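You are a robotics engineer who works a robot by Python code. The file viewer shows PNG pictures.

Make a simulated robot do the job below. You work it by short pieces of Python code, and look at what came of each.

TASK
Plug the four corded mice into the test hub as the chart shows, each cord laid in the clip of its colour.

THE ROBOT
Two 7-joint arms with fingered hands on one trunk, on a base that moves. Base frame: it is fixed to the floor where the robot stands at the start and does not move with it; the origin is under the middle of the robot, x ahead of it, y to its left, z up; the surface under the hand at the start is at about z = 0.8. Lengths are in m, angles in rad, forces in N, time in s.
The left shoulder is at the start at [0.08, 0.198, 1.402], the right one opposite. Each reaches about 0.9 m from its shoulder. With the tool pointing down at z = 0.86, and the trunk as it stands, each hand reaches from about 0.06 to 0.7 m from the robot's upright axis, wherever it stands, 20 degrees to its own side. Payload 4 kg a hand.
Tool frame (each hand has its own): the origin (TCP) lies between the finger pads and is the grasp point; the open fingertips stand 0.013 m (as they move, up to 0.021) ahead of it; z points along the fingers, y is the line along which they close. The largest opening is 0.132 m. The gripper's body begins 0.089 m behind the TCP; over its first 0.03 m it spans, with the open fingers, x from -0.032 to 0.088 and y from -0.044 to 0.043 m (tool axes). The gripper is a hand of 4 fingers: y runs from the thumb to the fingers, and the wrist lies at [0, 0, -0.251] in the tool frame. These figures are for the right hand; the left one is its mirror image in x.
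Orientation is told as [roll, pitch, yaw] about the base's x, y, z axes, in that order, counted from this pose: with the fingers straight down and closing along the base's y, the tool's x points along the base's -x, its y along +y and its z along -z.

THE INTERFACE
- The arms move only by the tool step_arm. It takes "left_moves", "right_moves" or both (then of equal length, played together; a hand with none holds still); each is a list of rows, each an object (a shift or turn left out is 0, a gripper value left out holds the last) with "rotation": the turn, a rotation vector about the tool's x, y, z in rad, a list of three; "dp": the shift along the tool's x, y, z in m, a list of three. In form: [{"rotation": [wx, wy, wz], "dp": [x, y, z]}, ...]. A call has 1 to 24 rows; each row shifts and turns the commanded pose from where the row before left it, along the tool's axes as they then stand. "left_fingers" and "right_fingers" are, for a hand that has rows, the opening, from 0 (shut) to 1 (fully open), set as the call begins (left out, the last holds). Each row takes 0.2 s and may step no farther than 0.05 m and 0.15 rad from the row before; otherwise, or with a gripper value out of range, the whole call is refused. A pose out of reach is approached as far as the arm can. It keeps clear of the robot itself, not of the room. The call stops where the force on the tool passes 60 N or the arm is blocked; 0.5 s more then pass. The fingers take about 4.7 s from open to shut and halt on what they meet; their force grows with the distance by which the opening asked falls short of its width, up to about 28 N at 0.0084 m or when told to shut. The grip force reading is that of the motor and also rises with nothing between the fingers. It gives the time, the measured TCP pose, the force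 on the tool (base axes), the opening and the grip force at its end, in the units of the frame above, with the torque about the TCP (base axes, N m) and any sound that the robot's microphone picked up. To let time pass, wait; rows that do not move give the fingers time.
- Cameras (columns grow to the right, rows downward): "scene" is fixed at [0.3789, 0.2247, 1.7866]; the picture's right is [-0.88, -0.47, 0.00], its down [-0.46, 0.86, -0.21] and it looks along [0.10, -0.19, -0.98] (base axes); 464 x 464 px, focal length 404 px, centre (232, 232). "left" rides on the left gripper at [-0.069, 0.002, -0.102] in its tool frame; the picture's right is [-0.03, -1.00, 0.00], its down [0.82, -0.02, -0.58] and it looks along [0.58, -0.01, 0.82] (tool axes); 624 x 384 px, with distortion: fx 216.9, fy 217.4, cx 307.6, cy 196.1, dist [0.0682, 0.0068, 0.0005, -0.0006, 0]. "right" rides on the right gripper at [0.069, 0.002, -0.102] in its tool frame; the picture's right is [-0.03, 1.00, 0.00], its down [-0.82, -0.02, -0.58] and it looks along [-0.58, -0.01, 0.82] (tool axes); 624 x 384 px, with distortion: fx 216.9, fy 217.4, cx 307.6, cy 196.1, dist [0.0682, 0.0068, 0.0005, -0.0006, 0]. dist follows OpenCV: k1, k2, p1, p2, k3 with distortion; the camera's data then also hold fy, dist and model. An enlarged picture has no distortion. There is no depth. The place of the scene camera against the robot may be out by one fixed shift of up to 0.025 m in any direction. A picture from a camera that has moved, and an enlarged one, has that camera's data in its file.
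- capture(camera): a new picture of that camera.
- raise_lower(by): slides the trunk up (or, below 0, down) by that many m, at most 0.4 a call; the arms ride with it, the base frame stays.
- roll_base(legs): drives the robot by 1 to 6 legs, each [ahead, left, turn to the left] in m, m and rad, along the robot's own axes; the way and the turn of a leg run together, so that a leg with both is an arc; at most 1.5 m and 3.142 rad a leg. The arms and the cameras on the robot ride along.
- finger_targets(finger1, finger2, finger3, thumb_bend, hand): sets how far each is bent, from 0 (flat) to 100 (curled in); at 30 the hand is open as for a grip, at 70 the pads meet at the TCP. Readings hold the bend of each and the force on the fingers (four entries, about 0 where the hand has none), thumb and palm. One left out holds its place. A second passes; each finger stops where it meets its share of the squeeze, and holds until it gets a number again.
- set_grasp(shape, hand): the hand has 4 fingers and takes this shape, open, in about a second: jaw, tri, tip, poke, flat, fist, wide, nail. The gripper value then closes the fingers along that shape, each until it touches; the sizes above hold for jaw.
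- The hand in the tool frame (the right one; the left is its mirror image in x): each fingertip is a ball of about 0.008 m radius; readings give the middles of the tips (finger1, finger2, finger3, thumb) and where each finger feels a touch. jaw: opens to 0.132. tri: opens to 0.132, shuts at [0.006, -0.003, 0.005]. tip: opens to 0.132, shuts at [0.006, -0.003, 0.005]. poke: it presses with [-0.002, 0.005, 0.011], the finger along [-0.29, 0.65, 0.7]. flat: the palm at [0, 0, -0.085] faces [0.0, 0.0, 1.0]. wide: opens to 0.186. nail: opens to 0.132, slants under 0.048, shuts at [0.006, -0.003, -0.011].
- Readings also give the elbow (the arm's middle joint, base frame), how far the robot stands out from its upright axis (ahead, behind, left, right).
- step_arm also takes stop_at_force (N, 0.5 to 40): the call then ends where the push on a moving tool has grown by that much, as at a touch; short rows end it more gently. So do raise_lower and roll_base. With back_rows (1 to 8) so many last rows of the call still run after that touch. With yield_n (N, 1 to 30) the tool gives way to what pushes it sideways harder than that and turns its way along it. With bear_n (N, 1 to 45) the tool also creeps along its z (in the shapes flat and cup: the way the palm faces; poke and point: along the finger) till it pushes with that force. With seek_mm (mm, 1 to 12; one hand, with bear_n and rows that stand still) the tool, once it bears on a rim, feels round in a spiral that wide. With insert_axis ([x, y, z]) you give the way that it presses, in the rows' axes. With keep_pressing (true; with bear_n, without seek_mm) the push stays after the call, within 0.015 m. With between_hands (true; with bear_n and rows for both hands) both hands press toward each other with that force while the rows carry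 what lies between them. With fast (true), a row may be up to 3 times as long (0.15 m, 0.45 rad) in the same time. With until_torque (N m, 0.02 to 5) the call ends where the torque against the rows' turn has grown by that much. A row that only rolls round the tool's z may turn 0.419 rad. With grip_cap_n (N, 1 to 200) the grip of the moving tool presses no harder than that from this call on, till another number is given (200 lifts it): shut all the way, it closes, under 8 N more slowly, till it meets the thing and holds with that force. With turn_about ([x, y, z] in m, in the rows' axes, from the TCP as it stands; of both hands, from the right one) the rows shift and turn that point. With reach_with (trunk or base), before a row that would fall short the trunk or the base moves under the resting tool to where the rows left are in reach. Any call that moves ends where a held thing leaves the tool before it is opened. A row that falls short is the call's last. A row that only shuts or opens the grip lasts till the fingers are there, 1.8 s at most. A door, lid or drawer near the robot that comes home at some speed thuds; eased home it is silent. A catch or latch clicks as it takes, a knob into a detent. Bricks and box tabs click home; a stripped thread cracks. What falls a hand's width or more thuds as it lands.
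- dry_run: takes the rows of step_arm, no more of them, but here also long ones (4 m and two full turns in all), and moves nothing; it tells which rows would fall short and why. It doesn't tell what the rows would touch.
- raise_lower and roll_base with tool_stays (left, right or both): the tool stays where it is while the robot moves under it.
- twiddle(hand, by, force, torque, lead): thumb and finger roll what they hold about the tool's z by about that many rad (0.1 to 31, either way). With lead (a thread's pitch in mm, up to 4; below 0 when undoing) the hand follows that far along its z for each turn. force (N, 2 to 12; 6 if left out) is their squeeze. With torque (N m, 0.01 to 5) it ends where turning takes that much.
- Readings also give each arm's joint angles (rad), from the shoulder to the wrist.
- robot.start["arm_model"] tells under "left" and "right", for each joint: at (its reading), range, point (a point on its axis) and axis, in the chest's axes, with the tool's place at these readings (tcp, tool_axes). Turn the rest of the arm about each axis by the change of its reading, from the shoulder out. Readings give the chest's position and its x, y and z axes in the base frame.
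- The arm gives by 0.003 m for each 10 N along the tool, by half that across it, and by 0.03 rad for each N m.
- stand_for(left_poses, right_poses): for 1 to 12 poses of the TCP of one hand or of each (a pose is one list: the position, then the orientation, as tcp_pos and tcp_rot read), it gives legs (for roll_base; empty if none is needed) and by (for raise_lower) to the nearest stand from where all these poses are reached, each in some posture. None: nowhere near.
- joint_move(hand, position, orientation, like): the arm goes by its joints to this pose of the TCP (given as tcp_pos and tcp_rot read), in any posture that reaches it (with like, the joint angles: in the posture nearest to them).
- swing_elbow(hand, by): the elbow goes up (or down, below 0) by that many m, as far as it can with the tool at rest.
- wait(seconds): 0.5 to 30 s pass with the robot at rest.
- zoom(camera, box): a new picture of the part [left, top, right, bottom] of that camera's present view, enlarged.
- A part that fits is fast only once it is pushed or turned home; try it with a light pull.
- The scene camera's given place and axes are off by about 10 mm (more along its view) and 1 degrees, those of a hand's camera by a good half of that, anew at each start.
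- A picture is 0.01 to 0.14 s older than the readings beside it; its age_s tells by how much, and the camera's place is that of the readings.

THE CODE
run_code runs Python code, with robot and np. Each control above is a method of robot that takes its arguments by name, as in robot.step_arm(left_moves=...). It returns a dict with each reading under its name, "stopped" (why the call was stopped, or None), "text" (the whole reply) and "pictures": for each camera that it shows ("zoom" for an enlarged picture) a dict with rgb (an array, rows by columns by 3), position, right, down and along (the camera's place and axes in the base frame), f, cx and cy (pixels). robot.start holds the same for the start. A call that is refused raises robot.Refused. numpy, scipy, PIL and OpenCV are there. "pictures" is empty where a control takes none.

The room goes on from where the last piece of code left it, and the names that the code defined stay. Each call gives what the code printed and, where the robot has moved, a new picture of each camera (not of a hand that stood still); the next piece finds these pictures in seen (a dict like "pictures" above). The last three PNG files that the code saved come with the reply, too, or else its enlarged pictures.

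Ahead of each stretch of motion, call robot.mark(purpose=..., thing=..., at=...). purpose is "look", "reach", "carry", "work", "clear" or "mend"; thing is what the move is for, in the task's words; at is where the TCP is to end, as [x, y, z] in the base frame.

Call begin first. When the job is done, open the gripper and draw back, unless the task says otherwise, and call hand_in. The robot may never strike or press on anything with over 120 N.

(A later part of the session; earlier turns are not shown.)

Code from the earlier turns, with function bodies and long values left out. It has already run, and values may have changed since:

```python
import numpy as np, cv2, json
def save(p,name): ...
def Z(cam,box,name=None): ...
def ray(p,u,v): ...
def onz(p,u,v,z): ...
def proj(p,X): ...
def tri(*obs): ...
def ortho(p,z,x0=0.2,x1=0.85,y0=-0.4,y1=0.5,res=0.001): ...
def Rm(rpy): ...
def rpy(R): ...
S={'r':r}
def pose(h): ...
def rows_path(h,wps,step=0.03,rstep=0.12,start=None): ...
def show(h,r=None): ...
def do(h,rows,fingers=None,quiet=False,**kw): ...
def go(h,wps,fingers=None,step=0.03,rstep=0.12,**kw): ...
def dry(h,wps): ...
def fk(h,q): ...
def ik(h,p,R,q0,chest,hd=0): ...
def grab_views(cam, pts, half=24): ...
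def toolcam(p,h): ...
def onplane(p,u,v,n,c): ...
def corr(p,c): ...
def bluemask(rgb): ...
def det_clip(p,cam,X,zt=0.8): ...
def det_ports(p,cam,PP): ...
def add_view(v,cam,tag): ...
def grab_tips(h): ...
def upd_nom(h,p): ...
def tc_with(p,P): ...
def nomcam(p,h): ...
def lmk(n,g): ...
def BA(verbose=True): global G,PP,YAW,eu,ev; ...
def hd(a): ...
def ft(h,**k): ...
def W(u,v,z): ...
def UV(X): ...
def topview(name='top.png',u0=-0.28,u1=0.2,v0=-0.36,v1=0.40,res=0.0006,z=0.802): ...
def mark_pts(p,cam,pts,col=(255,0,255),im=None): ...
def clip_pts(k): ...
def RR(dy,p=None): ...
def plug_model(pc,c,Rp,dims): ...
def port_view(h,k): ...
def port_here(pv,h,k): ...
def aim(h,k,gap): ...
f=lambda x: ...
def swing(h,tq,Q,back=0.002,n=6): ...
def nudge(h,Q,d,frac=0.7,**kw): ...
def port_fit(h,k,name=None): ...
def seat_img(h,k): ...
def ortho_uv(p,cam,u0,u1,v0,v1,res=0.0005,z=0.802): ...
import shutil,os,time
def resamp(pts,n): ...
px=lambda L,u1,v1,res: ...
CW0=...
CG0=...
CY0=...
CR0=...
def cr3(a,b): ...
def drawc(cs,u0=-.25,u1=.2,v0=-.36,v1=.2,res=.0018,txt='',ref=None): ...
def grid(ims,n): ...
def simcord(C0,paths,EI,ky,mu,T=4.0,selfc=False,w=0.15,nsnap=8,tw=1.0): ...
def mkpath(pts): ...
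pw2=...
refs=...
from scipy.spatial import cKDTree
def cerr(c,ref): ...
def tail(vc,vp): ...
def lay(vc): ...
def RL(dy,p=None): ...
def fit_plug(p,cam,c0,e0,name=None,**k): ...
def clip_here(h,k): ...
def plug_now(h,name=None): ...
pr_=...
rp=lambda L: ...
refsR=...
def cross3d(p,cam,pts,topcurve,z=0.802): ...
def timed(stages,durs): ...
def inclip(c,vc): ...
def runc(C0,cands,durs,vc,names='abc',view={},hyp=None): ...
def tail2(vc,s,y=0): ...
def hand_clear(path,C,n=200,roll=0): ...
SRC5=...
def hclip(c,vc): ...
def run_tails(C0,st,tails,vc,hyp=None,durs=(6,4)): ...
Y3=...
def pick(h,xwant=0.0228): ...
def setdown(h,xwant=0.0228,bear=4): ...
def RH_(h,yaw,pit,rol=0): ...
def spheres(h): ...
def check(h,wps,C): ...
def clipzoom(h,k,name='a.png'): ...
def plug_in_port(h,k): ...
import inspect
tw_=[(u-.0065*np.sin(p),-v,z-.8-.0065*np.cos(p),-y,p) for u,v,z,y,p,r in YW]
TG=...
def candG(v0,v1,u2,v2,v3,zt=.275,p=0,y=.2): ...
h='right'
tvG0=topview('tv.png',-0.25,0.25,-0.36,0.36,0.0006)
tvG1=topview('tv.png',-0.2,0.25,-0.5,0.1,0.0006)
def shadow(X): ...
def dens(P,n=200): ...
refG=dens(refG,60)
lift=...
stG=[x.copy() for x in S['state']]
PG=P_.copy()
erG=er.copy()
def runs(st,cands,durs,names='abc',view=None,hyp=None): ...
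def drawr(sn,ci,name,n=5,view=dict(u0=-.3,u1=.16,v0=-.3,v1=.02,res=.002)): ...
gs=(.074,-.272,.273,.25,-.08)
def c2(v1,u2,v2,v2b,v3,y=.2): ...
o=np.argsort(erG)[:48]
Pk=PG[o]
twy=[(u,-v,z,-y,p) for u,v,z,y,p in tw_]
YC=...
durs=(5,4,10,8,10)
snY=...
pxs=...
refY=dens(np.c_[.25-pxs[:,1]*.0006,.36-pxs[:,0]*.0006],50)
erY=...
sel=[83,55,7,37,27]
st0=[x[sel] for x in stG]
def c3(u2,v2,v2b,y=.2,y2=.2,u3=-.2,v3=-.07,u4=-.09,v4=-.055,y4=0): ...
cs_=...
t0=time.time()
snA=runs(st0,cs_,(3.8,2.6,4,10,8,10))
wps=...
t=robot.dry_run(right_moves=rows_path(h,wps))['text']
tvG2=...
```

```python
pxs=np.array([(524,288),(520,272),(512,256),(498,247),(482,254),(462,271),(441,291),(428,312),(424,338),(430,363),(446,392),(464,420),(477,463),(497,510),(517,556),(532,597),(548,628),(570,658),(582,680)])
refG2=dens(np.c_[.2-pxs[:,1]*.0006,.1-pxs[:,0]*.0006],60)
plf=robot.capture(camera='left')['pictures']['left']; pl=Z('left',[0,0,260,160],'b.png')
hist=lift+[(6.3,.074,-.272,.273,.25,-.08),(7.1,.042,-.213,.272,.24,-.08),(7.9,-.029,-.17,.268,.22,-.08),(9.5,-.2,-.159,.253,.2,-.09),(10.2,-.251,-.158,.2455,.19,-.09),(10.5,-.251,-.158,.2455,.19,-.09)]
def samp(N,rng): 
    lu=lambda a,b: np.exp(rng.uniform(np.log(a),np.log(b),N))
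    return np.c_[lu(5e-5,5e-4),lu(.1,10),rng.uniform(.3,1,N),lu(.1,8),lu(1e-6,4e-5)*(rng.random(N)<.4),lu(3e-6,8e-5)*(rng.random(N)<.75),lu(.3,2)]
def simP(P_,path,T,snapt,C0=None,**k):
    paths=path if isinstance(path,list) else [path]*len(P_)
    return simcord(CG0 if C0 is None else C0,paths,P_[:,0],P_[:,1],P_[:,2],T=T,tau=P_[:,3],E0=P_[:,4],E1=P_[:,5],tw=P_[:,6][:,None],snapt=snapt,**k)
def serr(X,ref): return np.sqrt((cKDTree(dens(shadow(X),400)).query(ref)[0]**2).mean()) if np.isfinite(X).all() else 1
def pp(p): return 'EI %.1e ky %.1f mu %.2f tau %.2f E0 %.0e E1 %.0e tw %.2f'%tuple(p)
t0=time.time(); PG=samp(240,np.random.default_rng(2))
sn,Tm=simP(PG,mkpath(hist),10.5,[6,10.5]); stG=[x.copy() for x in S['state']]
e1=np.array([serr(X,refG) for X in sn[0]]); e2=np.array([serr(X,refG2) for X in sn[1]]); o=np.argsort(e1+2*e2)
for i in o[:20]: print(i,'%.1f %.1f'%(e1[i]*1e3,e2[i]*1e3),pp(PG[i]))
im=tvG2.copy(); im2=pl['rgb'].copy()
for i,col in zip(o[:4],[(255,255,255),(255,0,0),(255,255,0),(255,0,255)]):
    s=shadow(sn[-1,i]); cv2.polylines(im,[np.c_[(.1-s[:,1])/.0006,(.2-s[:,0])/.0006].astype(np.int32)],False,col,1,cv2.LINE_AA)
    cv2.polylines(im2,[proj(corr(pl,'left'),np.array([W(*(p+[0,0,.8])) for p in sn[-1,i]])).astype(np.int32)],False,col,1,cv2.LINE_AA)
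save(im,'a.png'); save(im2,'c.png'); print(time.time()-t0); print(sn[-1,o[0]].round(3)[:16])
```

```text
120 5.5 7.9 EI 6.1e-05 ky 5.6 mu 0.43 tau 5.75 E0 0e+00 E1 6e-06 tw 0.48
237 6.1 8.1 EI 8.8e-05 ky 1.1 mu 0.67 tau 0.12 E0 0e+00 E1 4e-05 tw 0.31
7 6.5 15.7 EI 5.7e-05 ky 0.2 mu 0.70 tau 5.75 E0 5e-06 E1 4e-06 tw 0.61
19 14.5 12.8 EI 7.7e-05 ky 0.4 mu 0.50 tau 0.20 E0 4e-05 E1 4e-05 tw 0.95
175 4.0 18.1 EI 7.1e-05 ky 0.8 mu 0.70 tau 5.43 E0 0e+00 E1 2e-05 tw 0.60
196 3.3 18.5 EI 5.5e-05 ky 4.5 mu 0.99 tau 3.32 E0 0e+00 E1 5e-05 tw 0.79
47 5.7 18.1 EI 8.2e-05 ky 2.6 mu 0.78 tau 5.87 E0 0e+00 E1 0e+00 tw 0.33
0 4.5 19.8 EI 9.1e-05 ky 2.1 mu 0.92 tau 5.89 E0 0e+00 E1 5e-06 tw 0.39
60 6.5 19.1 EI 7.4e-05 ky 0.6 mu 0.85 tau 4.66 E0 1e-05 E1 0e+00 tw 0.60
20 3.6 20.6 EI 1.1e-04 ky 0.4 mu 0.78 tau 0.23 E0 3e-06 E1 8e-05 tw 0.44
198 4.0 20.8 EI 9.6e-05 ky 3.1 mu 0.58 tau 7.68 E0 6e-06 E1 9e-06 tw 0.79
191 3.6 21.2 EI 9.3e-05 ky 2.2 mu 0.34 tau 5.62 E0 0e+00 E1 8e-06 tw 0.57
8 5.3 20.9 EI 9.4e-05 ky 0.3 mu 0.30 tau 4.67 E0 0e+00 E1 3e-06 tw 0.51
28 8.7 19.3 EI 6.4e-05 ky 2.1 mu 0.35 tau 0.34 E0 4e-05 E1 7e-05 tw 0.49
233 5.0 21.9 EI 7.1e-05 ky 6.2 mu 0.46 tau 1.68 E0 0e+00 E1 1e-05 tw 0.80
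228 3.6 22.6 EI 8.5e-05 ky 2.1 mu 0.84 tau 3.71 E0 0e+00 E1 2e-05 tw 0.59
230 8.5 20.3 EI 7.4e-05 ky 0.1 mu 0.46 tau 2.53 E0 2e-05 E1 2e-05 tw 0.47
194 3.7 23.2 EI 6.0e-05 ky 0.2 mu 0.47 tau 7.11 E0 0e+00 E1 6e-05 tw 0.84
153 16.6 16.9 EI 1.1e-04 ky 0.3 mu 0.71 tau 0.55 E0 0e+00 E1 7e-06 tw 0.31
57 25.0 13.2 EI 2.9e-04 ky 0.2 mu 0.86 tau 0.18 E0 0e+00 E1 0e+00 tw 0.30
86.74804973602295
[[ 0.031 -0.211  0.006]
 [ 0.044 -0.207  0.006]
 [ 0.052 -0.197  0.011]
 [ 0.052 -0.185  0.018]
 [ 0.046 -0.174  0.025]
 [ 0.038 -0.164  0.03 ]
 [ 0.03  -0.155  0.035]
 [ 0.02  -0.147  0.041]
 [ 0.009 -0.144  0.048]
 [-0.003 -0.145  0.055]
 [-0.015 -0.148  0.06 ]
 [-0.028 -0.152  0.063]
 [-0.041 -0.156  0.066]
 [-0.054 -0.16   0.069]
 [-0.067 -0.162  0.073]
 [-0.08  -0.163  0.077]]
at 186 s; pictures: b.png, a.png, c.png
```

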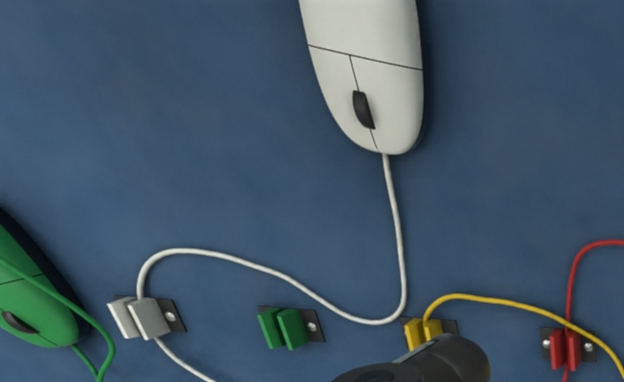

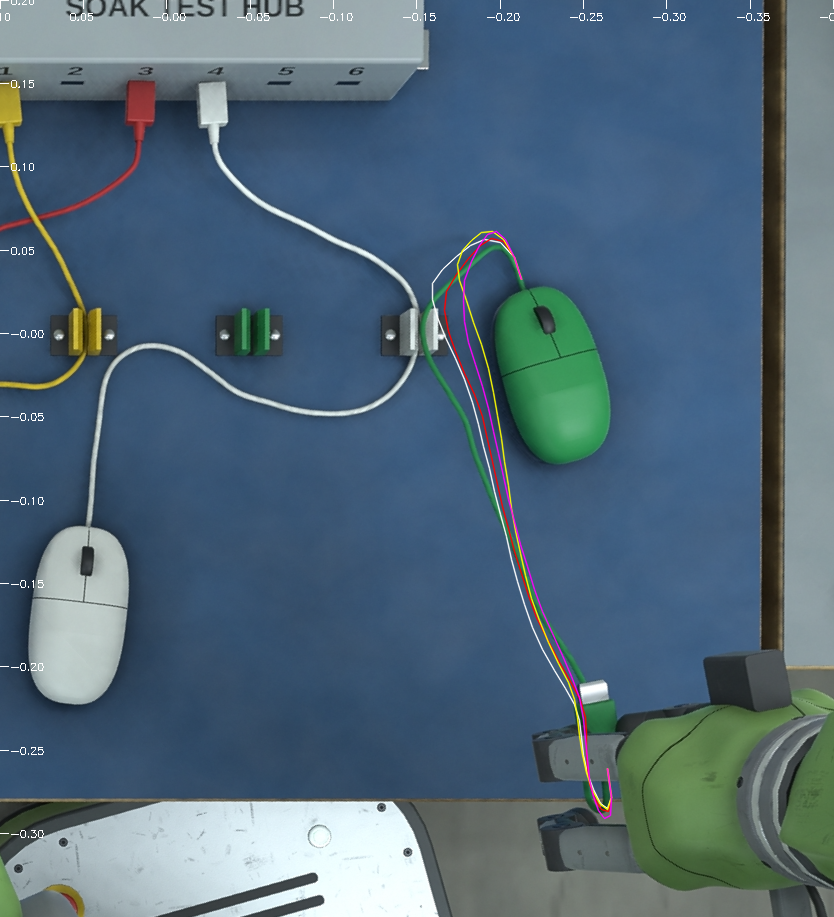

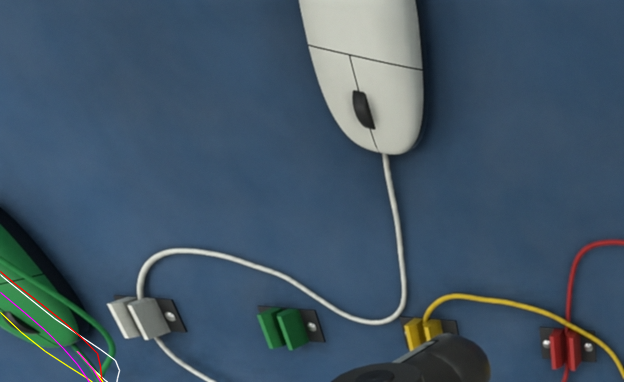

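```python
def samp2(N,rng): 
    lu=lambda a,b: np.exp(rng.uniform(np.log(a),np.log(b),N))
    return np.c_[lu(5e-5,4e-4),lu(.1,15),rng.uniform(.3,1,N),lu(.5,20),lu(1e-6,3e-5)*(rng.random(N)<.3),lu(3e-6,8e-5)*(rng.random(N)<.4),lu(.02,.5)]
t0=time.time(); PG=samp2(240,np.random.default_rng(3))
sn,Tm=simP(PG,mkpath(hist),10.5,[6,10.5]); stG=[x.copy() for x in S['state']]
e1=np.array([serr(X,refG) for X in sn[0]]); e2=np.array([serr(X,refG2) for X in sn[1]]); o=np.argsort(e1+e2)
for i in o[:20]: print(i,'%.1f %.1f'%(e1[i]*1e3,e2[i]*1e3),pp(PG[i]))
im=tvG2.copy(); im2=pl['rgb'].copy()
for i,col in zip(o[:4],[(255,255,255),(255,0,0),(255,255,0),(255,0,255)]):
    s=shadow(sn[-1,i]); cv2.polylines(im,[np.c_[(.1-s[:,1])/.0006,(.2-s[:,0])/.0006].astype(np.int32)],False,col,1,cv2.LINE_AA)
    cv2.polylines(im2,[proj(corr(pl,'left'),np.array([W(*(p+[0,0,.8])) for p in sn[-1,i]])).astype(np.int32)],False,col,1,cv2.LINE_AA)
save(im,'a.png'); save(im2,'c.png'); print(time.time()-t0)
```

```text
89 4.1 7.5 EI 5.6e-05 ky 6.6 mu 0.86 tau 8.01 E0 0e+00 E1 2e-05 tw 0.47
143 4.8 9.6 EI 7.5e-05 ky 5.0 mu 0.36 tau 15.39 E0 0e+00 E1 0e+00 tw 0.47
31 5.2 9.6 EI 6.0e-05 ky 5.6 mu 0.96 tau 12.69 E0 0e+00 E1 1e-05 tw 0.23
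0 9.5 5.9 EI 6.0e-05 ky 8.8 mu 0.75 tau 7.11 E0 3e-05 E1 5e-06 tw 0.25
74 3.9 12.7 EI 5.6e-05 ky 0.2 mu 0.75 tau 5.25 E0 0e+00 E1 4e-05 tw 0.02
160 4.7 12.3 EI 5.6e-05 ky 0.6 mu 0.51 tau 8.17 E0 7e-06 E1 3e-05 tw 0.25
80 7.6 9.6 EI 6.5e-05 ky 0.1 mu 0.65 tau 0.90 E0 1e-05 E1 3e-05 tw 0.09
232 8.4 9.0 EI 7.8e-05 ky 0.1 mu 0.45 tau 4.91 E0 2e-05 E1 0e+00 tw 0.06
148 8.9 8.8 EI 1.0e-04 ky 2.8 mu 0.85 tau 2.04 E0 2e-05 E1 0e+00 tw 0.05
20 3.9 13.9 EI 5.0e-05 ky 14.2 mu 0.96 tau 5.43 E0 0e+00 E1 5e-05 tw 0.03
215 6.8 11.6 EI 6.4e-05 ky 5.8 mu 0.35 tau 18.60 E0 0e+00 E1 0e+00 tw 0.29
115 7.3 11.3 EI 6.1e-05 ky 1.2 mu 0.99 tau 4.08 E0 7e-06 E1 0e+00 tw 0.13
77 5.7 12.9 EI 7.5e-05 ky 11.0 mu 0.90 tau 0.93 E0 0e+00 E1 1e-05 tw 0.10
51 4.2 14.8 EI 6.8e-05 ky 4.2 mu 0.35 tau 2.31 E0 5e-06 E1 4e-05 tw 0.05
99 6.5 12.5 EI 6.5e-05 ky 1.9 mu 0.82 tau 2.88 E0 0e+00 E1 1e-05 tw 0.07
127 9.4 9.8 EI 1.0e-04 ky 1.5 mu 0.53 tau 2.87 E0 3e-05 E1 0e+00 tw 0.03
91 6.9 12.7 EI 1.1e-04 ky 0.3 mu 0.88 tau 3.29 E0 2e-05 E1 0e+00 tw 0.09
217 8.9 10.8 EI 1.2e-04 ky 0.5 mu 0.95 tau 0.68 E0 0e+00 E1 2e-05 tw 0.03
97 8.0 11.8 EI 7.5e-05 ky 0.4 mu 0.78 tau 1.79 E0 0e+00 E1 2e-05 tw 0.05
214 6.8 13.5 EI 6.6e-05 ky 0.2 mu 0.67 tau 5.98 E0 5e-06 E1 0e+00 tw 0.19
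85.77412271499634
at 186 s; pictures: a.png, c.png
```

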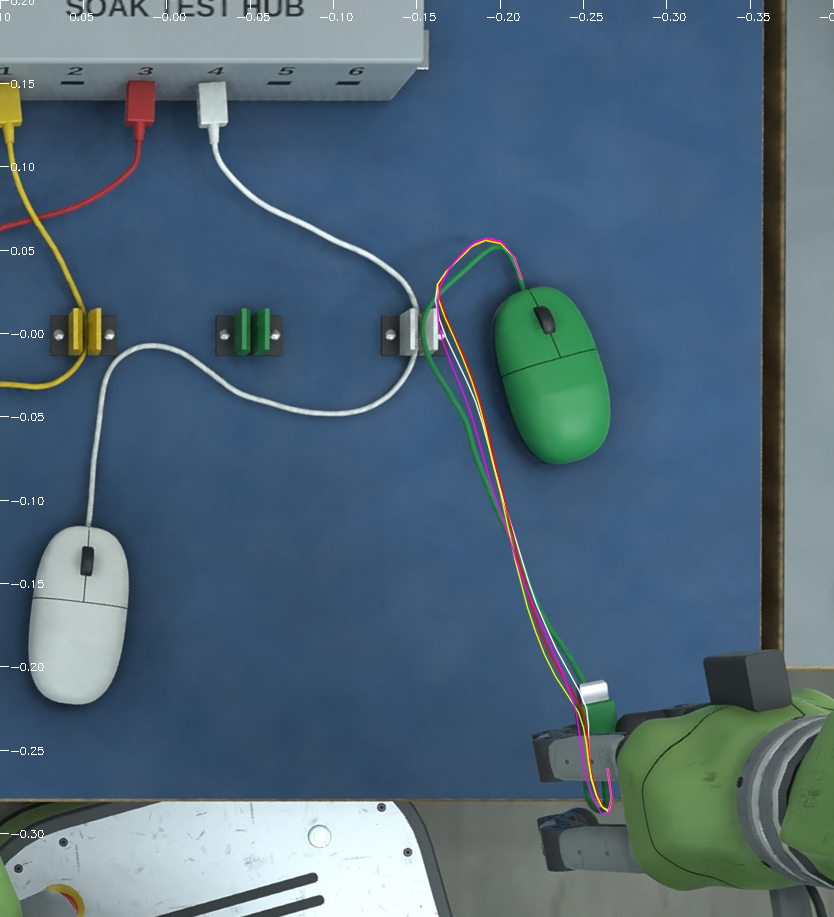

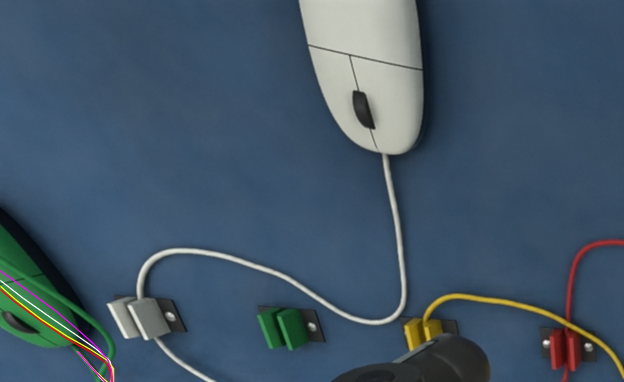

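```python
def samp3(N,rng): 
    lu=lambda a,b: np.exp(rng.uniform(np.log(a),np.log(b),N))
    return np.c_[lu(8e-6,1e-4),lu(.3,40),rng.uniform(.3,1,N),lu(.05,20),lu(1e-6,2e-5)*(rng.random(N)<.2),lu(1e-5,6e-5)*(rng.random(N)<.7),lu(.15,1.5)]
PG_b,stG_b,e1_b,e2_b=PG,stG,e1,e2
t0=time.time(); PG=samp3(250,np.random.default_rng(4))
sn,Tm=simP(PG,mkpath(hist),10.5,[6,10.5]); stG=[x.copy() for x in S['state']]
e1=np.array([serr(X,refG) for X in sn[0]]); e2=np.array([serr(X,refG2) for X in sn[1]]); o=np.argsort(e1+e2)
for i in o[:20]: print(i,'%.1f %.1f'%(e1[i]*1e3,e2[i]*1e3),pp(PG[i]))
im=tvG2.copy(); im2=pl['rgb'].copy(); im3=tvG1.copy()
for i,col in zip(o[:4],[(255,255,255),(255,0,0),(255,255,0),(255,0,255)]):
    s=shadow(sn[-1,i]); cv2.polylines(im,[np.c_[(.1-s[:,1])/.0006,(.2-s[:,0])/.0006].astype(np.int32)],False,col,1,cv2.LINE_AA)
    s=shadow(sn[0,i]); cv2.polylines(im3,[np.c_[(.1-s[:,1])/.0006,(.25-s[:,0])/.0006].astype(np.int32)],False,col,1,cv2.LINE_AA)
save(im,'a.png'); save(im3,'c.png'); print(time.time()-t0)
```

```text
237 3.5 2.1 EI 4.8e-05 ky 28.1 mu 0.55 tau 0.06 E0 0e+00 E1 3e-05 tw 0.77
158 4.0 1.9 EI 1.8e-05 ky 1.7 mu 0.64 tau 0.11 E0 0e+00 E1 6e-05 tw 0.16
88 3.9 2.6 EI 9.4e-06 ky 1.1 mu 0.97 tau 0.56 E0 2e-06 E1 6e-05 tw 0.51
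128 4.1 2.6 EI 2.7e-05 ky 6.4 mu 0.78 tau 0.06 E0 0e+00 E1 5e-05 tw 0.37
207 4.5 2.5 EI 4.7e-05 ky 23.8 mu 0.35 tau 14.29 E0 0e+00 E1 1e-05 tw 1.41
28 4.4 2.6 EI 1.9e-05 ky 12.3 mu 0.77 tau 9.22 E0 0e+00 E1 4e-05 tw 0.25
238 5.1 2.4 EI 1.8e-05 ky 1.8 mu 0.71 tau 0.20 E0 1e-06 E1 5e-05 tw 1.23
193 4.6 3.4 EI 1.5e-05 ky 2.8 mu 0.96 tau 0.06 E0 0e+00 E1 5e-05 tw 0.61
110 5.2 2.9 EI 1.7e-05 ky 8.8 mu 0.36 tau 0.25 E0 0e+00 E1 5e-05 tw 0.23
136 4.8 3.6 EI 9.4e-06 ky 3.8 mu 0.87 tau 0.25 E0 0e+00 E1 5e-05 tw 0.54
177 4.4 4.0 EI 4.4e-05 ky 34.0 mu 0.69 tau 0.66 E0 0e+00 E1 3e-05 tw 0.19
78 4.7 3.7 EI 3.0e-05 ky 14.1 mu 0.66 tau 5.52 E0 0e+00 E1 3e-05 tw 0.31
18 5.8 2.6 EI 1.3e-05 ky 0.6 mu 0.57 tau 1.09 E0 0e+00 E1 4e-05 tw 0.58
191 3.8 4.7 EI 1.1e-05 ky 5.4 mu 0.93 tau 14.94 E0 2e-06 E1 6e-05 tw 0.43
19 5.0 3.7 EI 3.7e-05 ky 23.9 mu 0.44 tau 6.51 E0 0e+00 E1 2e-05 tw 0.41
233 5.0 3.9 EI 1.5e-05 ky 6.5 mu 0.46 tau 3.33 E0 0e+00 E1 4e-05 tw 0.23
240 4.6 4.3 EI 1.5e-05 ky 0.9 mu 0.37 tau 0.82 E0 0e+00 E1 6e-05 tw 0.50
81 4.6 4.3 EI 4.1e-05 ky 8.3 mu 0.84 tau 18.42 E0 0e+00 E1 3e-05 tw 0.22
179 3.7 5.3 EI 2.7e-05 ky 15.1 mu 0.96 tau 14.54 E0 0e+00 E1 5e-05 tw 0.54
30 5.3 3.8 EI 3.0e-05 ky 18.2 mu 0.36 tau 18.26 E0 0e+00 E1 2e-05 tw 1.38
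94.39503359794617
at 186 s; pictures: a.png, c.png
```

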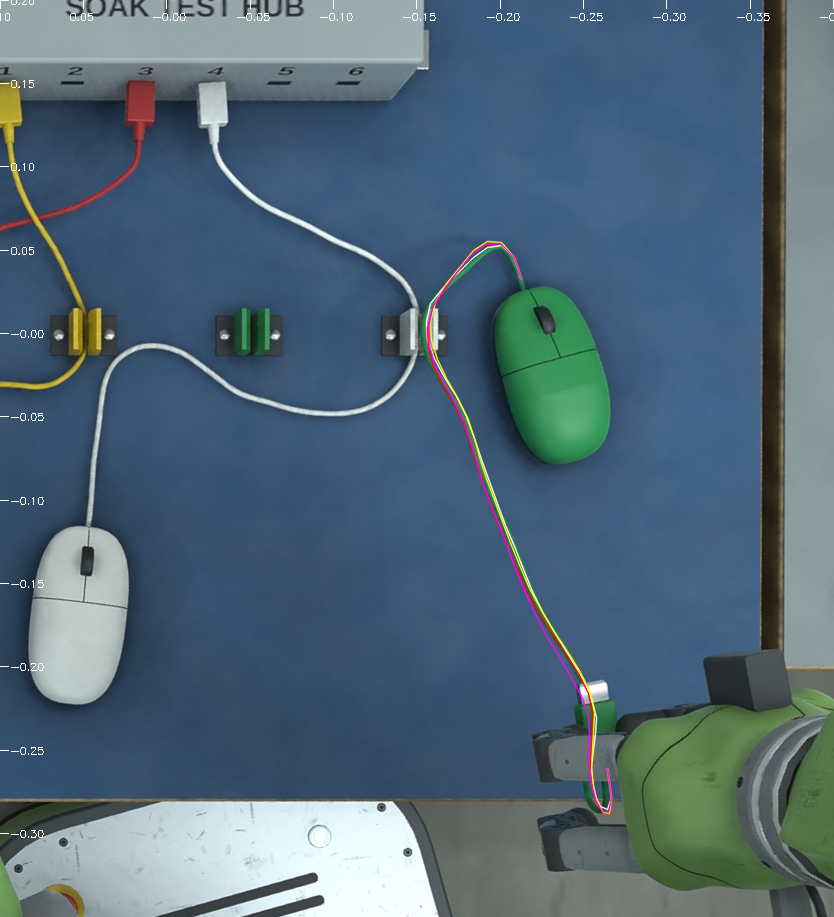

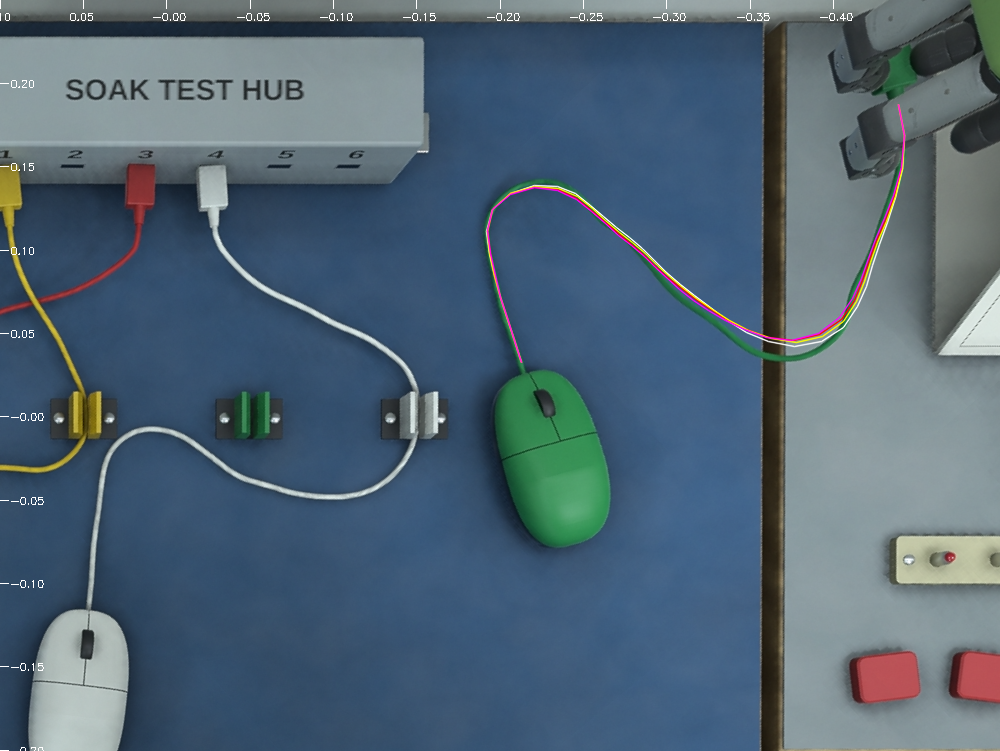

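```python
print(np.round(rp,3)); print(np.round(pr_,3) if np.size(pr_)<200 else np.shape(pr_)); print(np.round(pw2,3)); print([np.shape(r) for r in refsR],[np.shape(r) for r in refs]); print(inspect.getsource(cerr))
im=tvG0.copy()
for C,col in[(CW0,(255,255,255)),(CR0,(255,60,60)),(CY0,(255,255,0)),(CG0,(0,255,0))]:
    cv2.polylines(im,[np.c_[(.36-C[:,1])/.0006,(.25-C[:,0])/.0006].astype(np.int32)],False,col,1,cv2.LINE_AA)
save(im,'a.png')
```

```text
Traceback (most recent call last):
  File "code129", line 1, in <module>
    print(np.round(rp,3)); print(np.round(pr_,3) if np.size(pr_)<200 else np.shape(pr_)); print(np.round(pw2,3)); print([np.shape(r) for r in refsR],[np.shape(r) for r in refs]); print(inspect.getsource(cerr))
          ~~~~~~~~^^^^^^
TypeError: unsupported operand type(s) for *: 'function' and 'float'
at 186 s; pictures: none, as the robot has not moved
```

```python
for n in ['pr_','pw_','pw2']:
    print(n,globals()[n])
print([np.shape(r) for r in refsR],[np.shape(r) for r in refs])
im=tvG0.copy()
for C,col in[(CW0,(255,255,255)),(CR0,(255,60,60)),(CY0,(255,255,0)),(CG0,(0,255,0))]:
    cv2.polylines(im,[np.c_[(.36-C[:,1])/.0006,(.25-C[:,0])/.0006].astype(np.int32)],False,col,1,cv2.LINE_AA)
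save(im,'a.png')
```

```text
pr_ [[ 0.     -0.1342  0.163   0.004   0.    ]
 [ 0.0118 -0.1342  0.163   0.004   0.    ]
 [ 0.0588 -0.122   0.163   0.028   0.    ]
 [ 0.0706 -0.122   0.163   0.028   0.    ]
 [ 0.1059 -0.07    0.151   0.031   0.    ]
 [ 0.149  -0.022   0.148   0.03    0.    ]
 [ 0.1647 -0.022   0.148   0.03    0.    ]
 [ 0.2353 -0.021   0.149   0.022   0.    ]
 [ 0.2745 -0.021   0.149   0.022   0.    ]
 [ 0.2941 -0.021   0.149   0.028   0.    ]
 [ 0.3373 -0.021   0.149   0.028   0.    ]
 [ 0.3961  0.015   0.149   0.026  -0.095 ]
 [ 0.4118  0.015   0.149   0.026  -0.095 ]
 [ 0.4706  0.017   0.15    0.0105 -0.095 ]
 [ 0.4824  0.017   0.15    0.0105 -0.095 ]
 [ 0.5333  0.045   0.148   0.011  -0.1   ]
 [ 0.5765  0.065   0.138   0.011  -0.3   ]
 [ 0.5882  0.065   0.138   0.011  -0.3   ]
 [ 0.6314  0.08    0.115   0.011  -0.45  ]
 [ 0.6784  0.084   0.085   0.011  -0.5   ]
 [ 0.7373  0.084   0.052   0.012  -0.355 ]
 [ 0.749   0.084   0.052   0.012  -0.355 ]
 [ 0.7922  0.085   0.033   0.02   -0.2   ]
 [ 0.8431  0.09    0.021   0.033   0.    ]
 [ 0.8627  0.09    0.021   0.033   0.    ]
 [ 0.9804  0.105   0.02    0.032   0.    ]
 [ 1.      0.105   0.02    0.032   0.    ]]
pw_ [(0, np.float64(-0.10599999999999998), np.float64(-0.05400000000000002), 0.004, -0.1), (0.05, np.float64(-0.10599999999999998), np.float64(-0.05400000000000002), 0.004, -0.1), (0.25, np.float64(-0.10599999999999998), np.float64(-0.05400000000000002), 0.032, -0.12), (0.47, -0.075, -0.115, 0.036, -0.3), (0.65, -0.04, -0.145, 0.036, -0.2), (0.9, 0.015, -0.148, 0.028, -0.05), (1, 0.015, -0.148, 0.028, -0.05)]
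pw2 [[ 0.    -0.106 -0.054  0.004 -0.1  ]
 [ 0.02  -0.106 -0.054  0.004 -0.1  ]
 [ 0.1   -0.106 -0.054  0.032 -0.12 ]
 [ 0.2   -0.075 -0.115  0.036 -0.3  ]
 [ 0.27  -0.04  -0.145  0.036 -0.2  ]
 [ 0.36   0.016 -0.148  0.028 -0.05 ]
 [ 0.4    0.016 -0.148  0.028 -0.05 ]
 [ 0.44   0.017 -0.15   0.02  -0.05 ]
 [ 0.5    0.017 -0.15   0.006 -0.05 ]
 [ 0.56   0.04  -0.15   0.008  0.05 ]
 [ 0.62   0.058 -0.138  0.008  0.35 ]
 [ 0.68   0.069 -0.11   0.008  0.55 ]
 [ 0.7    0.069 -0.11   0.008  0.55 ]
 [ 0.76   0.074 -0.075  0.008  0.6  ]
 [ 0.82   0.078 -0.04   0.012  0.4  ]
 [ 0.88   0.081 -0.021  0.03   0.05 ]
 [ 0.9    0.081 -0.021  0.03   0.05 ]
 [ 0.98   0.105 -0.02   0.032  0.   ]
 [ 1.     0.105 -0.02   0.032  0.   ]]
[(), (), (), ()] [(), (), (), ()]
at 186 s; pictures: a.png
```

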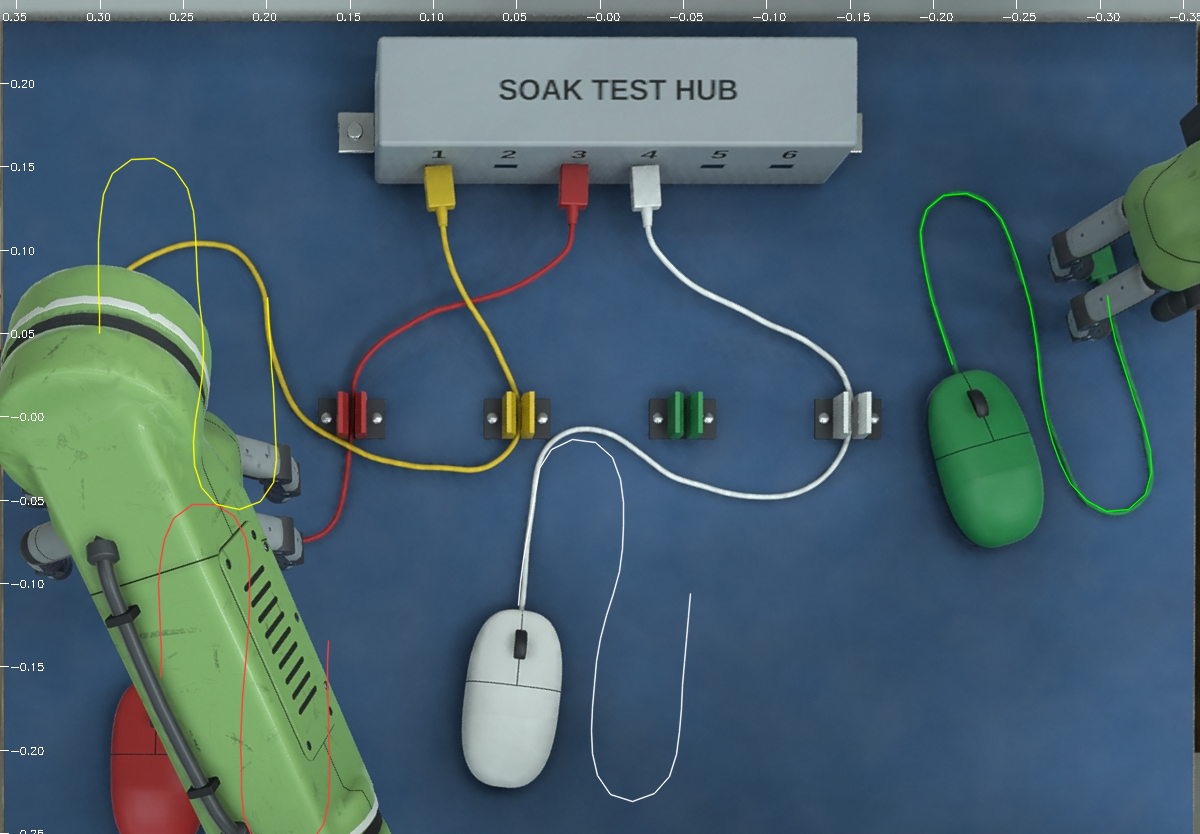

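```python
print(list(refsR.keys()) if isinstance(refsR,dict) else refsR, list(refs.keys()) if isinstance(refs,dict) else refs, os.cpu_count())
SRC6=SRC5.replace("muc=0.5,state=None):","muc=0.5,state=None,E2=0,ky2=0,tau2=1):").replace("EI,ky,mu,tau,E0,E1=[","EI,ky,mu,tau,E0,E1,E2,ky2,tau2=[").replace("for a in(EI,ky,mu,tau,E0,E1)]","for a in(EI,ky,mu,tau,E0,E1,E2,ky2,tau2)]").replace("tp0=tp.copy(); v=","tp0=tp.copy(); tq=tp.copy(); v=").replace("x,R,tp,tp0=[a.copy()","x,R,tp,tp0,tq=[a.copy()").replace("S['state']=(x,R,tp,tp0)","S['state']=(x,R,tp,tp0,tq)")
SRC6=SRC6.replace("de=de*sc; de[...,0]*=tw","de=de*sc; d2=tc-tq; nd=np.sqrt((d2*d2).sum(-1,keepdims=True))+1e-12; sc=1-(1-np.minimum(1,ky2*lm/nd))*np.minimum(1,dt/tau2); tq+=d2*(1-sc); Mm=EI*de+E0*tc+E1*(tc-tp0)+E2*d2*sc; Mm[...,0]*=tw").replace("((EI*de+E0*tc+E1*(tc-tp0))/lm)","(Mm/lm)")
exec(SRC6)
def simP(P_,path,T,snapt,C0=None,**k):
    paths=path if isinstance(path,list) else [path]*len(P_)
    return simcord(CG0 if C0 is None else C0,paths,P_[:,0],P_[:,1],P_[:,2],T=T,tau=P_[:,3],E0=P_[:,4],E1=P_[:,5],tw=P_[:,6][:,None],E2=P_[:,7],ky2=P_[:,8],tau2=P_[:,9],snapt=snapt,**k)
def pp(p): return 'EI %.1e ky %.1f mu %.2f tau %.2f E0 %.0e E1 %.0e tw %.2f | E2 %.1e ky2 %.1f tau2 %.2f'%tuple(p)
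def samp4(N,rng): 
    lu=lambda a,b: np.exp(rng.uniform(np.log(a),np.log(b),N)); fr=rng.random(N)<.35
    return np.c_[lu(2.5e-5,9e-5),lu(1,40)*(rng.random(N)<.5),rng.uniform(.3,1,N),lu(1.5,40),np.zeros(N),lu(2e-6,2e-5)*(rng.random(N)<.2),lu(.1,1.5),lu(3e-5,3e-4),fr*lu(.3,5),np.where(fr,.02,lu(.02,.6))]
t0=time.time(); PG=samp4(260,np.random.default_rng(5))
sn,Tm=simP(PG,mkpath(hist),10.5,[6,10.5]); stG=[x.copy() for x in S['state']]
e1=np.array([serr(X,refG) for X in sn[0]]); e2=np.array([serr(X,refG2) for X in sn[1]]); o=np.argsort(e1+e2)
for i in o[:24]: print(i,'%.1f %.1f'%(e1[i]*1e3,e2[i]*1e3),pp(PG[i]))
print(time.time()-t0)
```

```text
[4.2, 15, 19.1, 22] [3, 6, 8, 9] 2
164 4.0 3.3 EI 6.8e-05 ky 27.1 mu 0.44 tau 2.38 E0 0e+00 E1 0e+00 tw 0.78 | E2 3.1e-05 ky2 0.0 tau2 0.15
173 4.1 3.5 EI 5.2e-05 ky 31.0 mu 0.65 tau 18.19 E0 0e+00 E1 0e+00 tw 1.18 | E2 1.2e-04 ky2 0.0 tau2 0.02
38 4.5 3.3 EI 6.0e-05 ky 37.3 mu 0.60 tau 2.15 E0 0e+00 E1 0e+00 tw 0.71 | E2 1.3e-04 ky2 0.4 tau2 0.02
133 5.4 2.7 EI 5.1e-05 ky 1.8 mu 0.44 tau 34.20 E0 0e+00 E1 0e+00 tw 1.01 | E2 3.6e-05 ky2 1.3 tau2 0.02
185 4.4 3.9 EI 4.9e-05 ky 7.9 mu 0.74 tau 8.66 E0 0e+00 E1 5e-06 tw 1.21 | E2 3.5e-05 ky2 0.5 tau2 0.02
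78 3.8 5.6 EI 5.3e-05 ky 2.6 mu 0.68 tau 31.94 E0 0e+00 E1 7e-06 tw 1.19 | E2 3.4e-05 ky2 0.0 tau2 0.12
235 5.0 4.6 EI 4.2e-05 ky 16.6 mu 0.77 tau 26.45 E0 0e+00 E1 3e-06 tw 1.45 | E2 9.1e-05 ky2 0.3 tau2 0.02
259 5.8 5.1 EI 4.5e-05 ky 21.3 mu 0.94 tau 10.58 E0 0e+00 E1 0e+00 tw 0.73 | E2 1.8e-04 ky2 0.0 tau2 0.02
230 4.5 7.7 EI 7.2e-05 ky 0.0 mu 0.35 tau 32.25 E0 0e+00 E1 2e-06 tw 0.74 | E2 3.9e-05 ky2 0.0 tau2 0.02
203 4.8 8.1 EI 5.8e-05 ky 18.7 mu 0.61 tau 16.50 E0 0e+00 E1 4e-06 tw 0.47 | E2 3.1e-05 ky2 3.1 tau2 0.02
189 4.6 8.4 EI 6.7e-05 ky 0.0 mu 0.86 tau 37.68 E0 0e+00 E1 2e-06 tw 0.52 | E2 3.8e-05 ky2 0.0 tau2 0.10
162 4.5 10.0 EI 7.3e-05 ky 1.1 mu 0.45 tau 17.43 E0 0e+00 E1 0e+00 tw 0.62 | E2 3.6e-05 ky2 0.0 tau2 0.05
20 3.9 10.7 EI 7.8e-05 ky 0.0 mu 0.68 tau 25.36 E0 0e+00 E1 0e+00 tw 0.71 | E2 5.7e-05 ky2 0.0 tau2 0.02
161 4.2 11.1 EI 7.4e-05 ky 1.2 mu 0.41 tau 21.10 E0 0e+00 E1 0e+00 tw 0.74 | E2 3.8e-05 ky2 0.0 tau2 0.12
70 5.5 9.9 EI 7.0e-05 ky 6.0 mu 0.42 tau 12.16 E0 0e+00 E1 0e+00 tw 0.41 | E2 9.9e-05 ky2 0.0 tau2 0.03
227 7.1 8.7 EI 4.5e-05 ky 2.2 mu 0.61 tau 39.92 E0 0e+00 E1 0e+00 tw 0.42 | E2 4.4e-05 ky2 0.0 tau2 0.04
53 4.7 12.3 EI 8.2e-05 ky 20.6 mu 0.97 tau 1.74 E0 0e+00 E1 0e+00 tw 0.35 | E2 9.7e-05 ky2 0.0 tau2 0.04
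234 7.3 12.5 EI 4.2e-05 ky 14.3 mu 0.61 tau 16.84 E0 0e+00 E1 3e-06 tw 0.31 | E2 3.4e-05 ky2 2.4 tau2 0.02
49 4.4 15.8 EI 7.2e-05 ky 2.4 mu 0.49 tau 7.97 E0 0e+00 E1 6e-06 tw 0.61 | E2 3.3e-05 ky2 0.0 tau2 0.12
72 8.6 11.8 EI 4.7e-05 ky 0.0 mu 0.57 tau 35.04 E0 0e+00 E1 0e+00 tw 0.26 | E2 4.4e-05 ky2 0.0 tau2 0.03
92 5.3 15.9 EI 6.1e-05 ky 0.0 mu 0.84 tau 30.50 E0 0e+00 E1 0e+00 tw 0.52 | E2 1.3e-04 ky2 0.0 tau2 0.12
163 5.4 17.2 EI 4.2e-05 ky 16.3 mu 0.99 tau 2.59 E0 0e+00 E1 6e-06 tw 1.02 | E2 7.5e-05 ky2 0.0 tau2 0.10
1 4.1 18.9 EI 6.2e-05 ky 0.0 mu 0.57 tau 16.52 E0 0e+00 E1 0e+00 tw 1.31 | E2 9.5e-05 ky2 0.0 tau2 0.04
37 3.7 20.1 EI 8.5e-05 ky 0.0 mu 0.37 tau 21.76 E0 0e+00 E1 9e-06 tw 0.47 | E2 1.3e-04 ky2 0.4 tau2 0.02
100.15041995048523
at 186 s; pictures: none, as the robot has not moved
```

```python
def samp5(N,rng): 
    lu=lambda a,b: np.exp(rng.uniform(np.log(a),np.log(b),N)); ky=rng.uniform(-8,36,N).clip(0); tau=np.exp(rng.uniform(np.log(12)-ky/5.5,np.log(50)-ky/20))
    return np.c_[lu(4.5e-5,8.5e-5),ky,rng.uniform(.3,1,N),tau,np.zeros(N),np.zeros(N),lu(.5,1.3),lu(1e-5,6e-5),np.zeros(N),lu(.02,.15)]
t0=time.time(); PG=samp5(260,np.random.default_rng(6))
sn,Tm=simP(PG,mkpath(hist),10.5,[6,10.5]); stG=[x.copy() for x in S['state']]
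e1=np.array([serr(X,refG) for X in sn[0]]); e2=np.array([serr(X,refG2) for X in sn[1]]); o=np.argsort(e1+e2)
for i in o[:24]: print(i,'%.1f %.1f'%(e1[i]*1e3,e2[i]*1e3),pp(PG[i]))
print(time.time()-t0,(e1+e2)[o[90]])
```

```text
15 3.6 2.0 EI 7.2e-05 ky 26.5 mu 0.55 tau 1.44 E0 0e+00 E1 0e+00 tw 0.91 | E2 3.1e-05 ky2 0.0 tau2 0.02
220 3.9 1.7 EI 6.3e-05 ky 26.9 mu 0.86 tau 9.07 E0 0e+00 E1 0e+00 tw 0.89 | E2 2.9e-05 ky2 0.0 tau2 0.02
228 3.5 2.2 EI 6.6e-05 ky 26.0 mu 0.54 tau 1.47 E0 0e+00 E1 0e+00 tw 1.03 | E2 3.7e-05 ky2 0.0 tau2 0.11
232 3.8 2.0 EI 6.1e-05 ky 8.8 mu 0.69 tau 24.01 E0 0e+00 E1 0e+00 tw 1.06 | E2 1.3e-05 ky2 0.0 tau2 0.10
92 3.8 2.2 EI 5.6e-05 ky 35.4 mu 0.98 tau 0.74 E0 0e+00 E1 0e+00 tw 1.16 | E2 4.1e-05 ky2 0.0 tau2 0.12
52 4.1 2.0 EI 6.5e-05 ky 27.2 mu 0.50 tau 5.35 E0 0e+00 E1 0e+00 tw 0.75 | E2 2.5e-05 ky2 0.0 tau2 0.02
158 3.7 2.4 EI 6.4e-05 ky 21.3 mu 0.78 tau 3.18 E0 0e+00 E1 0e+00 tw 0.93 | E2 1.6e-05 ky2 0.0 tau2 0.08
215 4.1 2.2 EI 6.5e-05 ky 35.4 mu 0.96 tau 3.83 E0 0e+00 E1 0e+00 tw 0.71 | E2 1.0e-05 ky2 0.0 tau2 0.15
89 4.2 2.2 EI 6.0e-05 ky 15.4 mu 0.57 tau 22.63 E0 0e+00 E1 0e+00 tw 0.84 | E2 1.2e-05 ky2 0.0 tau2 0.02
161 3.9 2.5 EI 5.8e-05 ky 32.6 mu 0.50 tau 3.05 E0 0e+00 E1 0e+00 tw 1.05 | E2 5.2e-05 ky2 0.0 tau2 0.06
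189 3.9 2.6 EI 5.8e-05 ky 20.1 mu 0.74 tau 14.46 E0 0e+00 E1 0e+00 tw 1.06 | E2 2.5e-05 ky2 0.0 tau2 0.05
79 4.3 2.5 EI 6.0e-05 ky 26.4 mu 0.56 tau 7.90 E0 0e+00 E1 0e+00 tw 0.78 | E2 1.4e-05 ky2 0.0 tau2 0.09
175 3.7 3.1 EI 6.0e-05 ky 11.0 mu 0.84 tau 22.57 E0 0e+00 E1 0e+00 tw 1.11 | E2 4.6e-05 ky2 0.0 tau2 0.08
132 4.2 2.6 EI 6.6e-05 ky 33.7 mu 0.32 tau 2.20 E0 0e+00 E1 0e+00 tw 1.22 | E2 5.9e-05 ky2 0.0 tau2 0.05
86 3.4 3.5 EI 7.4e-05 ky 30.4 mu 0.78 tau 0.23 E0 0e+00 E1 0e+00 tw 0.99 | E2 2.7e-05 ky2 0.0 tau2 0.10
221 4.0 2.9 EI 6.4e-05 ky 18.1 mu 0.65 tau 4.62 E0 0e+00 E1 0e+00 tw 0.78 | E2 2.7e-05 ky2 0.0 tau2 0.05
9 4.2 2.8 EI 5.7e-05 ky 0.0 mu 0.67 tau 41.84 E0 0e+00 E1 0e+00 tw 1.05 | E2 5.0e-05 ky2 0.0 tau2 0.06
165 4.3 2.9 EI 5.4e-05 ky 27.6 mu 0.58 tau 2.37 E0 0e+00 E1 0e+00 tw 1.01 | E2 5.0e-05 ky2 0.0 tau2 0.09
212 4.4 2.7 EI 5.6e-05 ky 27.4 mu 0.41 tau 6.37 E0 0e+00 E1 0e+00 tw 0.96 | E2 2.9e-05 ky2 0.0 tau2 0.11
154 3.6 3.7 EI 6.3e-05 ky 3.4 mu 0.67 tau 37.71 E0 0e+00 E1 0e+00 tw 1.22 | E2 3.0e-05 ky2 0.0 tau2 0.06
0 4.5 2.8 EI 5.5e-05 ky 15.7 mu 0.58 tau 12.57 E0 0e+00 E1 0e+00 tw 0.88 | E2 4.7e-05 ky2 0.0 tau2 0.07
238 4.4 2.9 EI 6.0e-05 ky 0.0 mu 0.90 tau 49.49 E0 0e+00 E1 0e+00 tw 0.77 | E2 3.2e-05 ky2 0.0 tau2 0.05
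61 4.4 3.0 EI 5.5e-05 ky 15.9 mu 0.39 tau 16.08 E0 0e+00 E1 0e+00 tw 1.25 | E2 3.5e-05 ky2 0.0 tau2 0.02
50 4.8 2.6 EI 5.2e-05 ky 0.0 mu 0.50 tau 30.99 E0 0e+00 E1 0e+00 tw 1.27 | E2 1.7e-05 ky2 0.0 tau2 0.10
102.49686694145203 0.010160088629689389
at 186 s; pictures: none, as the robot has not moved
```

```python
oo=o[:96]; t0=time.time()
prr=np.c_[pr_,np.zeros(len(pr_))]
snR,_=simP(PG[oo],prr,25.5,[4.2,15,19.1,22,25.5],C0=CR0)
eR=np.array([[serr(snR[k,j],refsR[t]) for k,t in enumerate([4.2,15,19.1,22])] for j in range(len(oo))])
for j in np.argsort(eR.sum(1)+e1[oo]+e2[oo])[:24]: i=oo[j]; print(i,'%.1f %.1f'%(e1[i]*1e3,e2[i]*1e3),(eR[j]*1e3).round(1),inclip(snR[-1,j],.15),pp(PG[i]))
print(time.time()-t0)
j=np.argmin(eR.sum(1)); save(grid([drawc([snR[k,j]],u0=-.28,u1=.16,v0=-.02,v1=.34,res=.0013,ref=refsR[t]) for k,t in enumerate([4.2,15,19.1,22])],4),'a.png')
```

```text
168 3.5 6.4 [4.  4.5 5.1 3.7] in 2-3 EI 8.1e-05 ky 15.0 mu 0.70 tau 1.38 E0 0e+00 E1 0e+00 tw 0.69 | E2 1.5e-05 ky2 0.0 tau2 0.02
163 4.0 4.6 [3.8 4.3 6.  4.9] in 2-3 EI 6.9e-05 ky 15.7 mu 0.56 tau 2.28 E0 0e+00 E1 0e+00 tw 0.73 | E2 2.2e-05 ky2 0.0 tau2 0.04
205 4.3 5.9 [3.  4.1 5.8 4.6] in 2-2 EI 6.1e-05 ky 17.2 mu 0.45 tau 1.01 E0 0e+00 E1 0e+00 tw 1.06 | E2 1.1e-05 ky2 0.0 tau2 0.06
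30 3.4 6.5 [2.9 4.2 6.2 5.3] in 2-3 EI 8.4e-05 ky 17.8 mu 0.66 tau 1.54 E0 0e+00 E1 0e+00 tw 0.73 | E2 1.5e-05 ky2 0.0 tau2 0.07
241 5.2 3.9 [5.7 4.8 5.6 6.9] in 2-3 EI 5.3e-05 ky 6.6 mu 0.47 tau 14.76 E0 0e+00 E1 0e+00 tw 0.89 | E2 3.0e-05 ky2 0.0 tau2 0.11
99 5.4 4.3 [5.6 4.9 6.1 6.8] in 2-3 EI 5.7e-05 ky 0.8 mu 0.48 tau 35.18 E0 0e+00 E1 0e+00 tw 0.60 | E2 1.4e-05 ky2 0.0 tau2 0.06
25 4.1 5.0 [3.6 4.4 9.5 6.6] in 2-3 EI 7.2e-05 ky 15.8 mu 0.37 tau 1.76 E0 0e+00 E1 0e+00 tw 1.03 | E2 1.6e-05 ky2 0.0 tau2 0.02
15 3.6 2.0 [ 3.   4.1  9.1 12.3] in 3-7 EI 7.2e-05 ky 26.5 mu 0.55 tau 1.44 E0 0e+00 E1 0e+00 tw 0.91 | E2 3.1e-05 ky2 0.0 tau2 0.02
60 4.7 3.4 [8.9 6.2 4.7 6.3] in 2-3 EI 5.6e-05 ky 10.4 mu 0.63 tau 9.83 E0 0e+00 E1 0e+00 tw 0.85 | E2 2.1e-05 ky2 0.0 tau2 0.03
73 3.5 4.9 [ 2.4  4.   8.5 10.7] in 2-6 EI 8.0e-05 ky 19.8 mu 0.55 tau 1.78 E0 0e+00 E1 0e+00 tw 0.78 | E2 1.2e-05 ky2 0.0 tau2 0.06
61 4.4 3.0 [ 2.9  4.   8.4 11.6] in 2-3 EI 5.5e-05 ky 15.9 mu 0.39 tau 16.08 E0 0e+00 E1 0e+00 tw 1.25 | E2 3.5e-05 ky2 0.0 tau2 0.02
167 5.0 3.4 [7.6 6.  5.6 6.8] in 2-3 EI 5.8e-05 ky 3.1 mu 0.57 tau 24.88 E0 0e+00 E1 0e+00 tw 0.74 | E2 1.2e-05 ky2 0.0 tau2 0.04
192 4.6 4.3 [9.  5.4 5.9 5.3] in 2-3 EI 5.9e-05 ky 14.2 mu 0.67 tau 4.07 E0 0e+00 E1 0e+00 tw 0.79 | E2 1.8e-05 ky2 0.0 tau2 0.13
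212 4.4 2.7 [ 3.3  4.   8.3 11.7] in 2-3 EI 5.6e-05 ky 27.4 mu 0.41 tau 6.37 E0 0e+00 E1 0e+00 tw 0.96 | E2 2.9e-05 ky2 0.0 tau2 0.11
133 4.0 4.9 [ 2.6  4.   8.6 10.4] in 2-3 EI 6.5e-05 ky 7.6 mu 0.41 tau 11.73 E0 0e+00 E1 0e+00 tw 1.09 | E2 3.0e-05 ky2 0.0 tau2 0.02
50 4.8 2.6 [7.3 5.7 6.4 7.8] in 2-3 EI 5.2e-05 ky 0.0 mu 0.50 tau 30.99 E0 0e+00 E1 0e+00 tw 1.27 | E2 1.7e-05 ky2 0.0 tau2 0.10
18 4.8 2.7 [ 2.6  3.9  9.7 11.2] in 2-2 EI 6.1e-05 ky 29.4 mu 0.39 tau 4.52 E0 0e+00 E1 0e+00 tw 0.67 | E2 1.6e-05 ky2 0.0 tau2 0.14
37 4.5 4.2 [ 2.8  3.9  9.  10.7] in 2-3 EI 6.2e-05 ky 4.1 mu 0.36 tau 21.61 E0 0e+00 E1 0e+00 tw 1.27 | E2 2.0e-05 ky2 0.0 tau2 0.04
70 3.4 5.7 [8.6 5.2 6.6 5.9] in 2-3 EI 6.5e-05 ky 25.8 mu 0.73 tau 0.45 E0 0e+00 E1 0e+00 tw 1.18 | E2 1.7e-05 ky2 0.0 tau2 0.03
161 3.9 2.5 [ 4.7  4.5  8.3 11.6] in 3-4 EI 5.8e-05 ky 32.6 mu 0.50 tau 3.05 E0 0e+00 E1 0e+00 tw 1.05 | E2 5.2e-05 ky2 0.0 tau2 0.06
228 3.5 2.2 [ 3.8  4.3 10.1 11.7] in 3-7 EI 6.6e-05 ky 26.0 mu 0.54 tau 1.47 E0 0e+00 E1 0e+00 tw 1.03 | E2 3.7e-05 ky2 0.0 tau2 0.11
139 5.3 3.0 [ 3.   4.   8.8 11.8] in 2-2 EI 6.1e-05 ky 11.4 mu 0.34 tau 19.82 E0 0e+00 E1 0e+00 tw 0.70 | E2 4.9e-05 ky2 0.0 tau2 0.03
207 5.2 4.9 [ 2.7  3.9  8.2 11.2] in 2-2 EI 6.4e-05 ky 3.3 mu 0.37 tau 24.46 E0 0e+00 E1 0e+00 tw 0.66 | E2 4.0e-05 ky2 0.0 tau2 0.04
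108 3.6 4.7 [ 6.9  4.7  6.  10.5] in 2-3 EI 6.8e-05 ky 12.3 mu 0.69 tau 8.32 E0 0e+00 E1 0e+00 tw 0.94 | E2 5.4e-05 ky2 0.0 tau2 0.04
139.37535119056702
at 186 s; pictures: a.png
```

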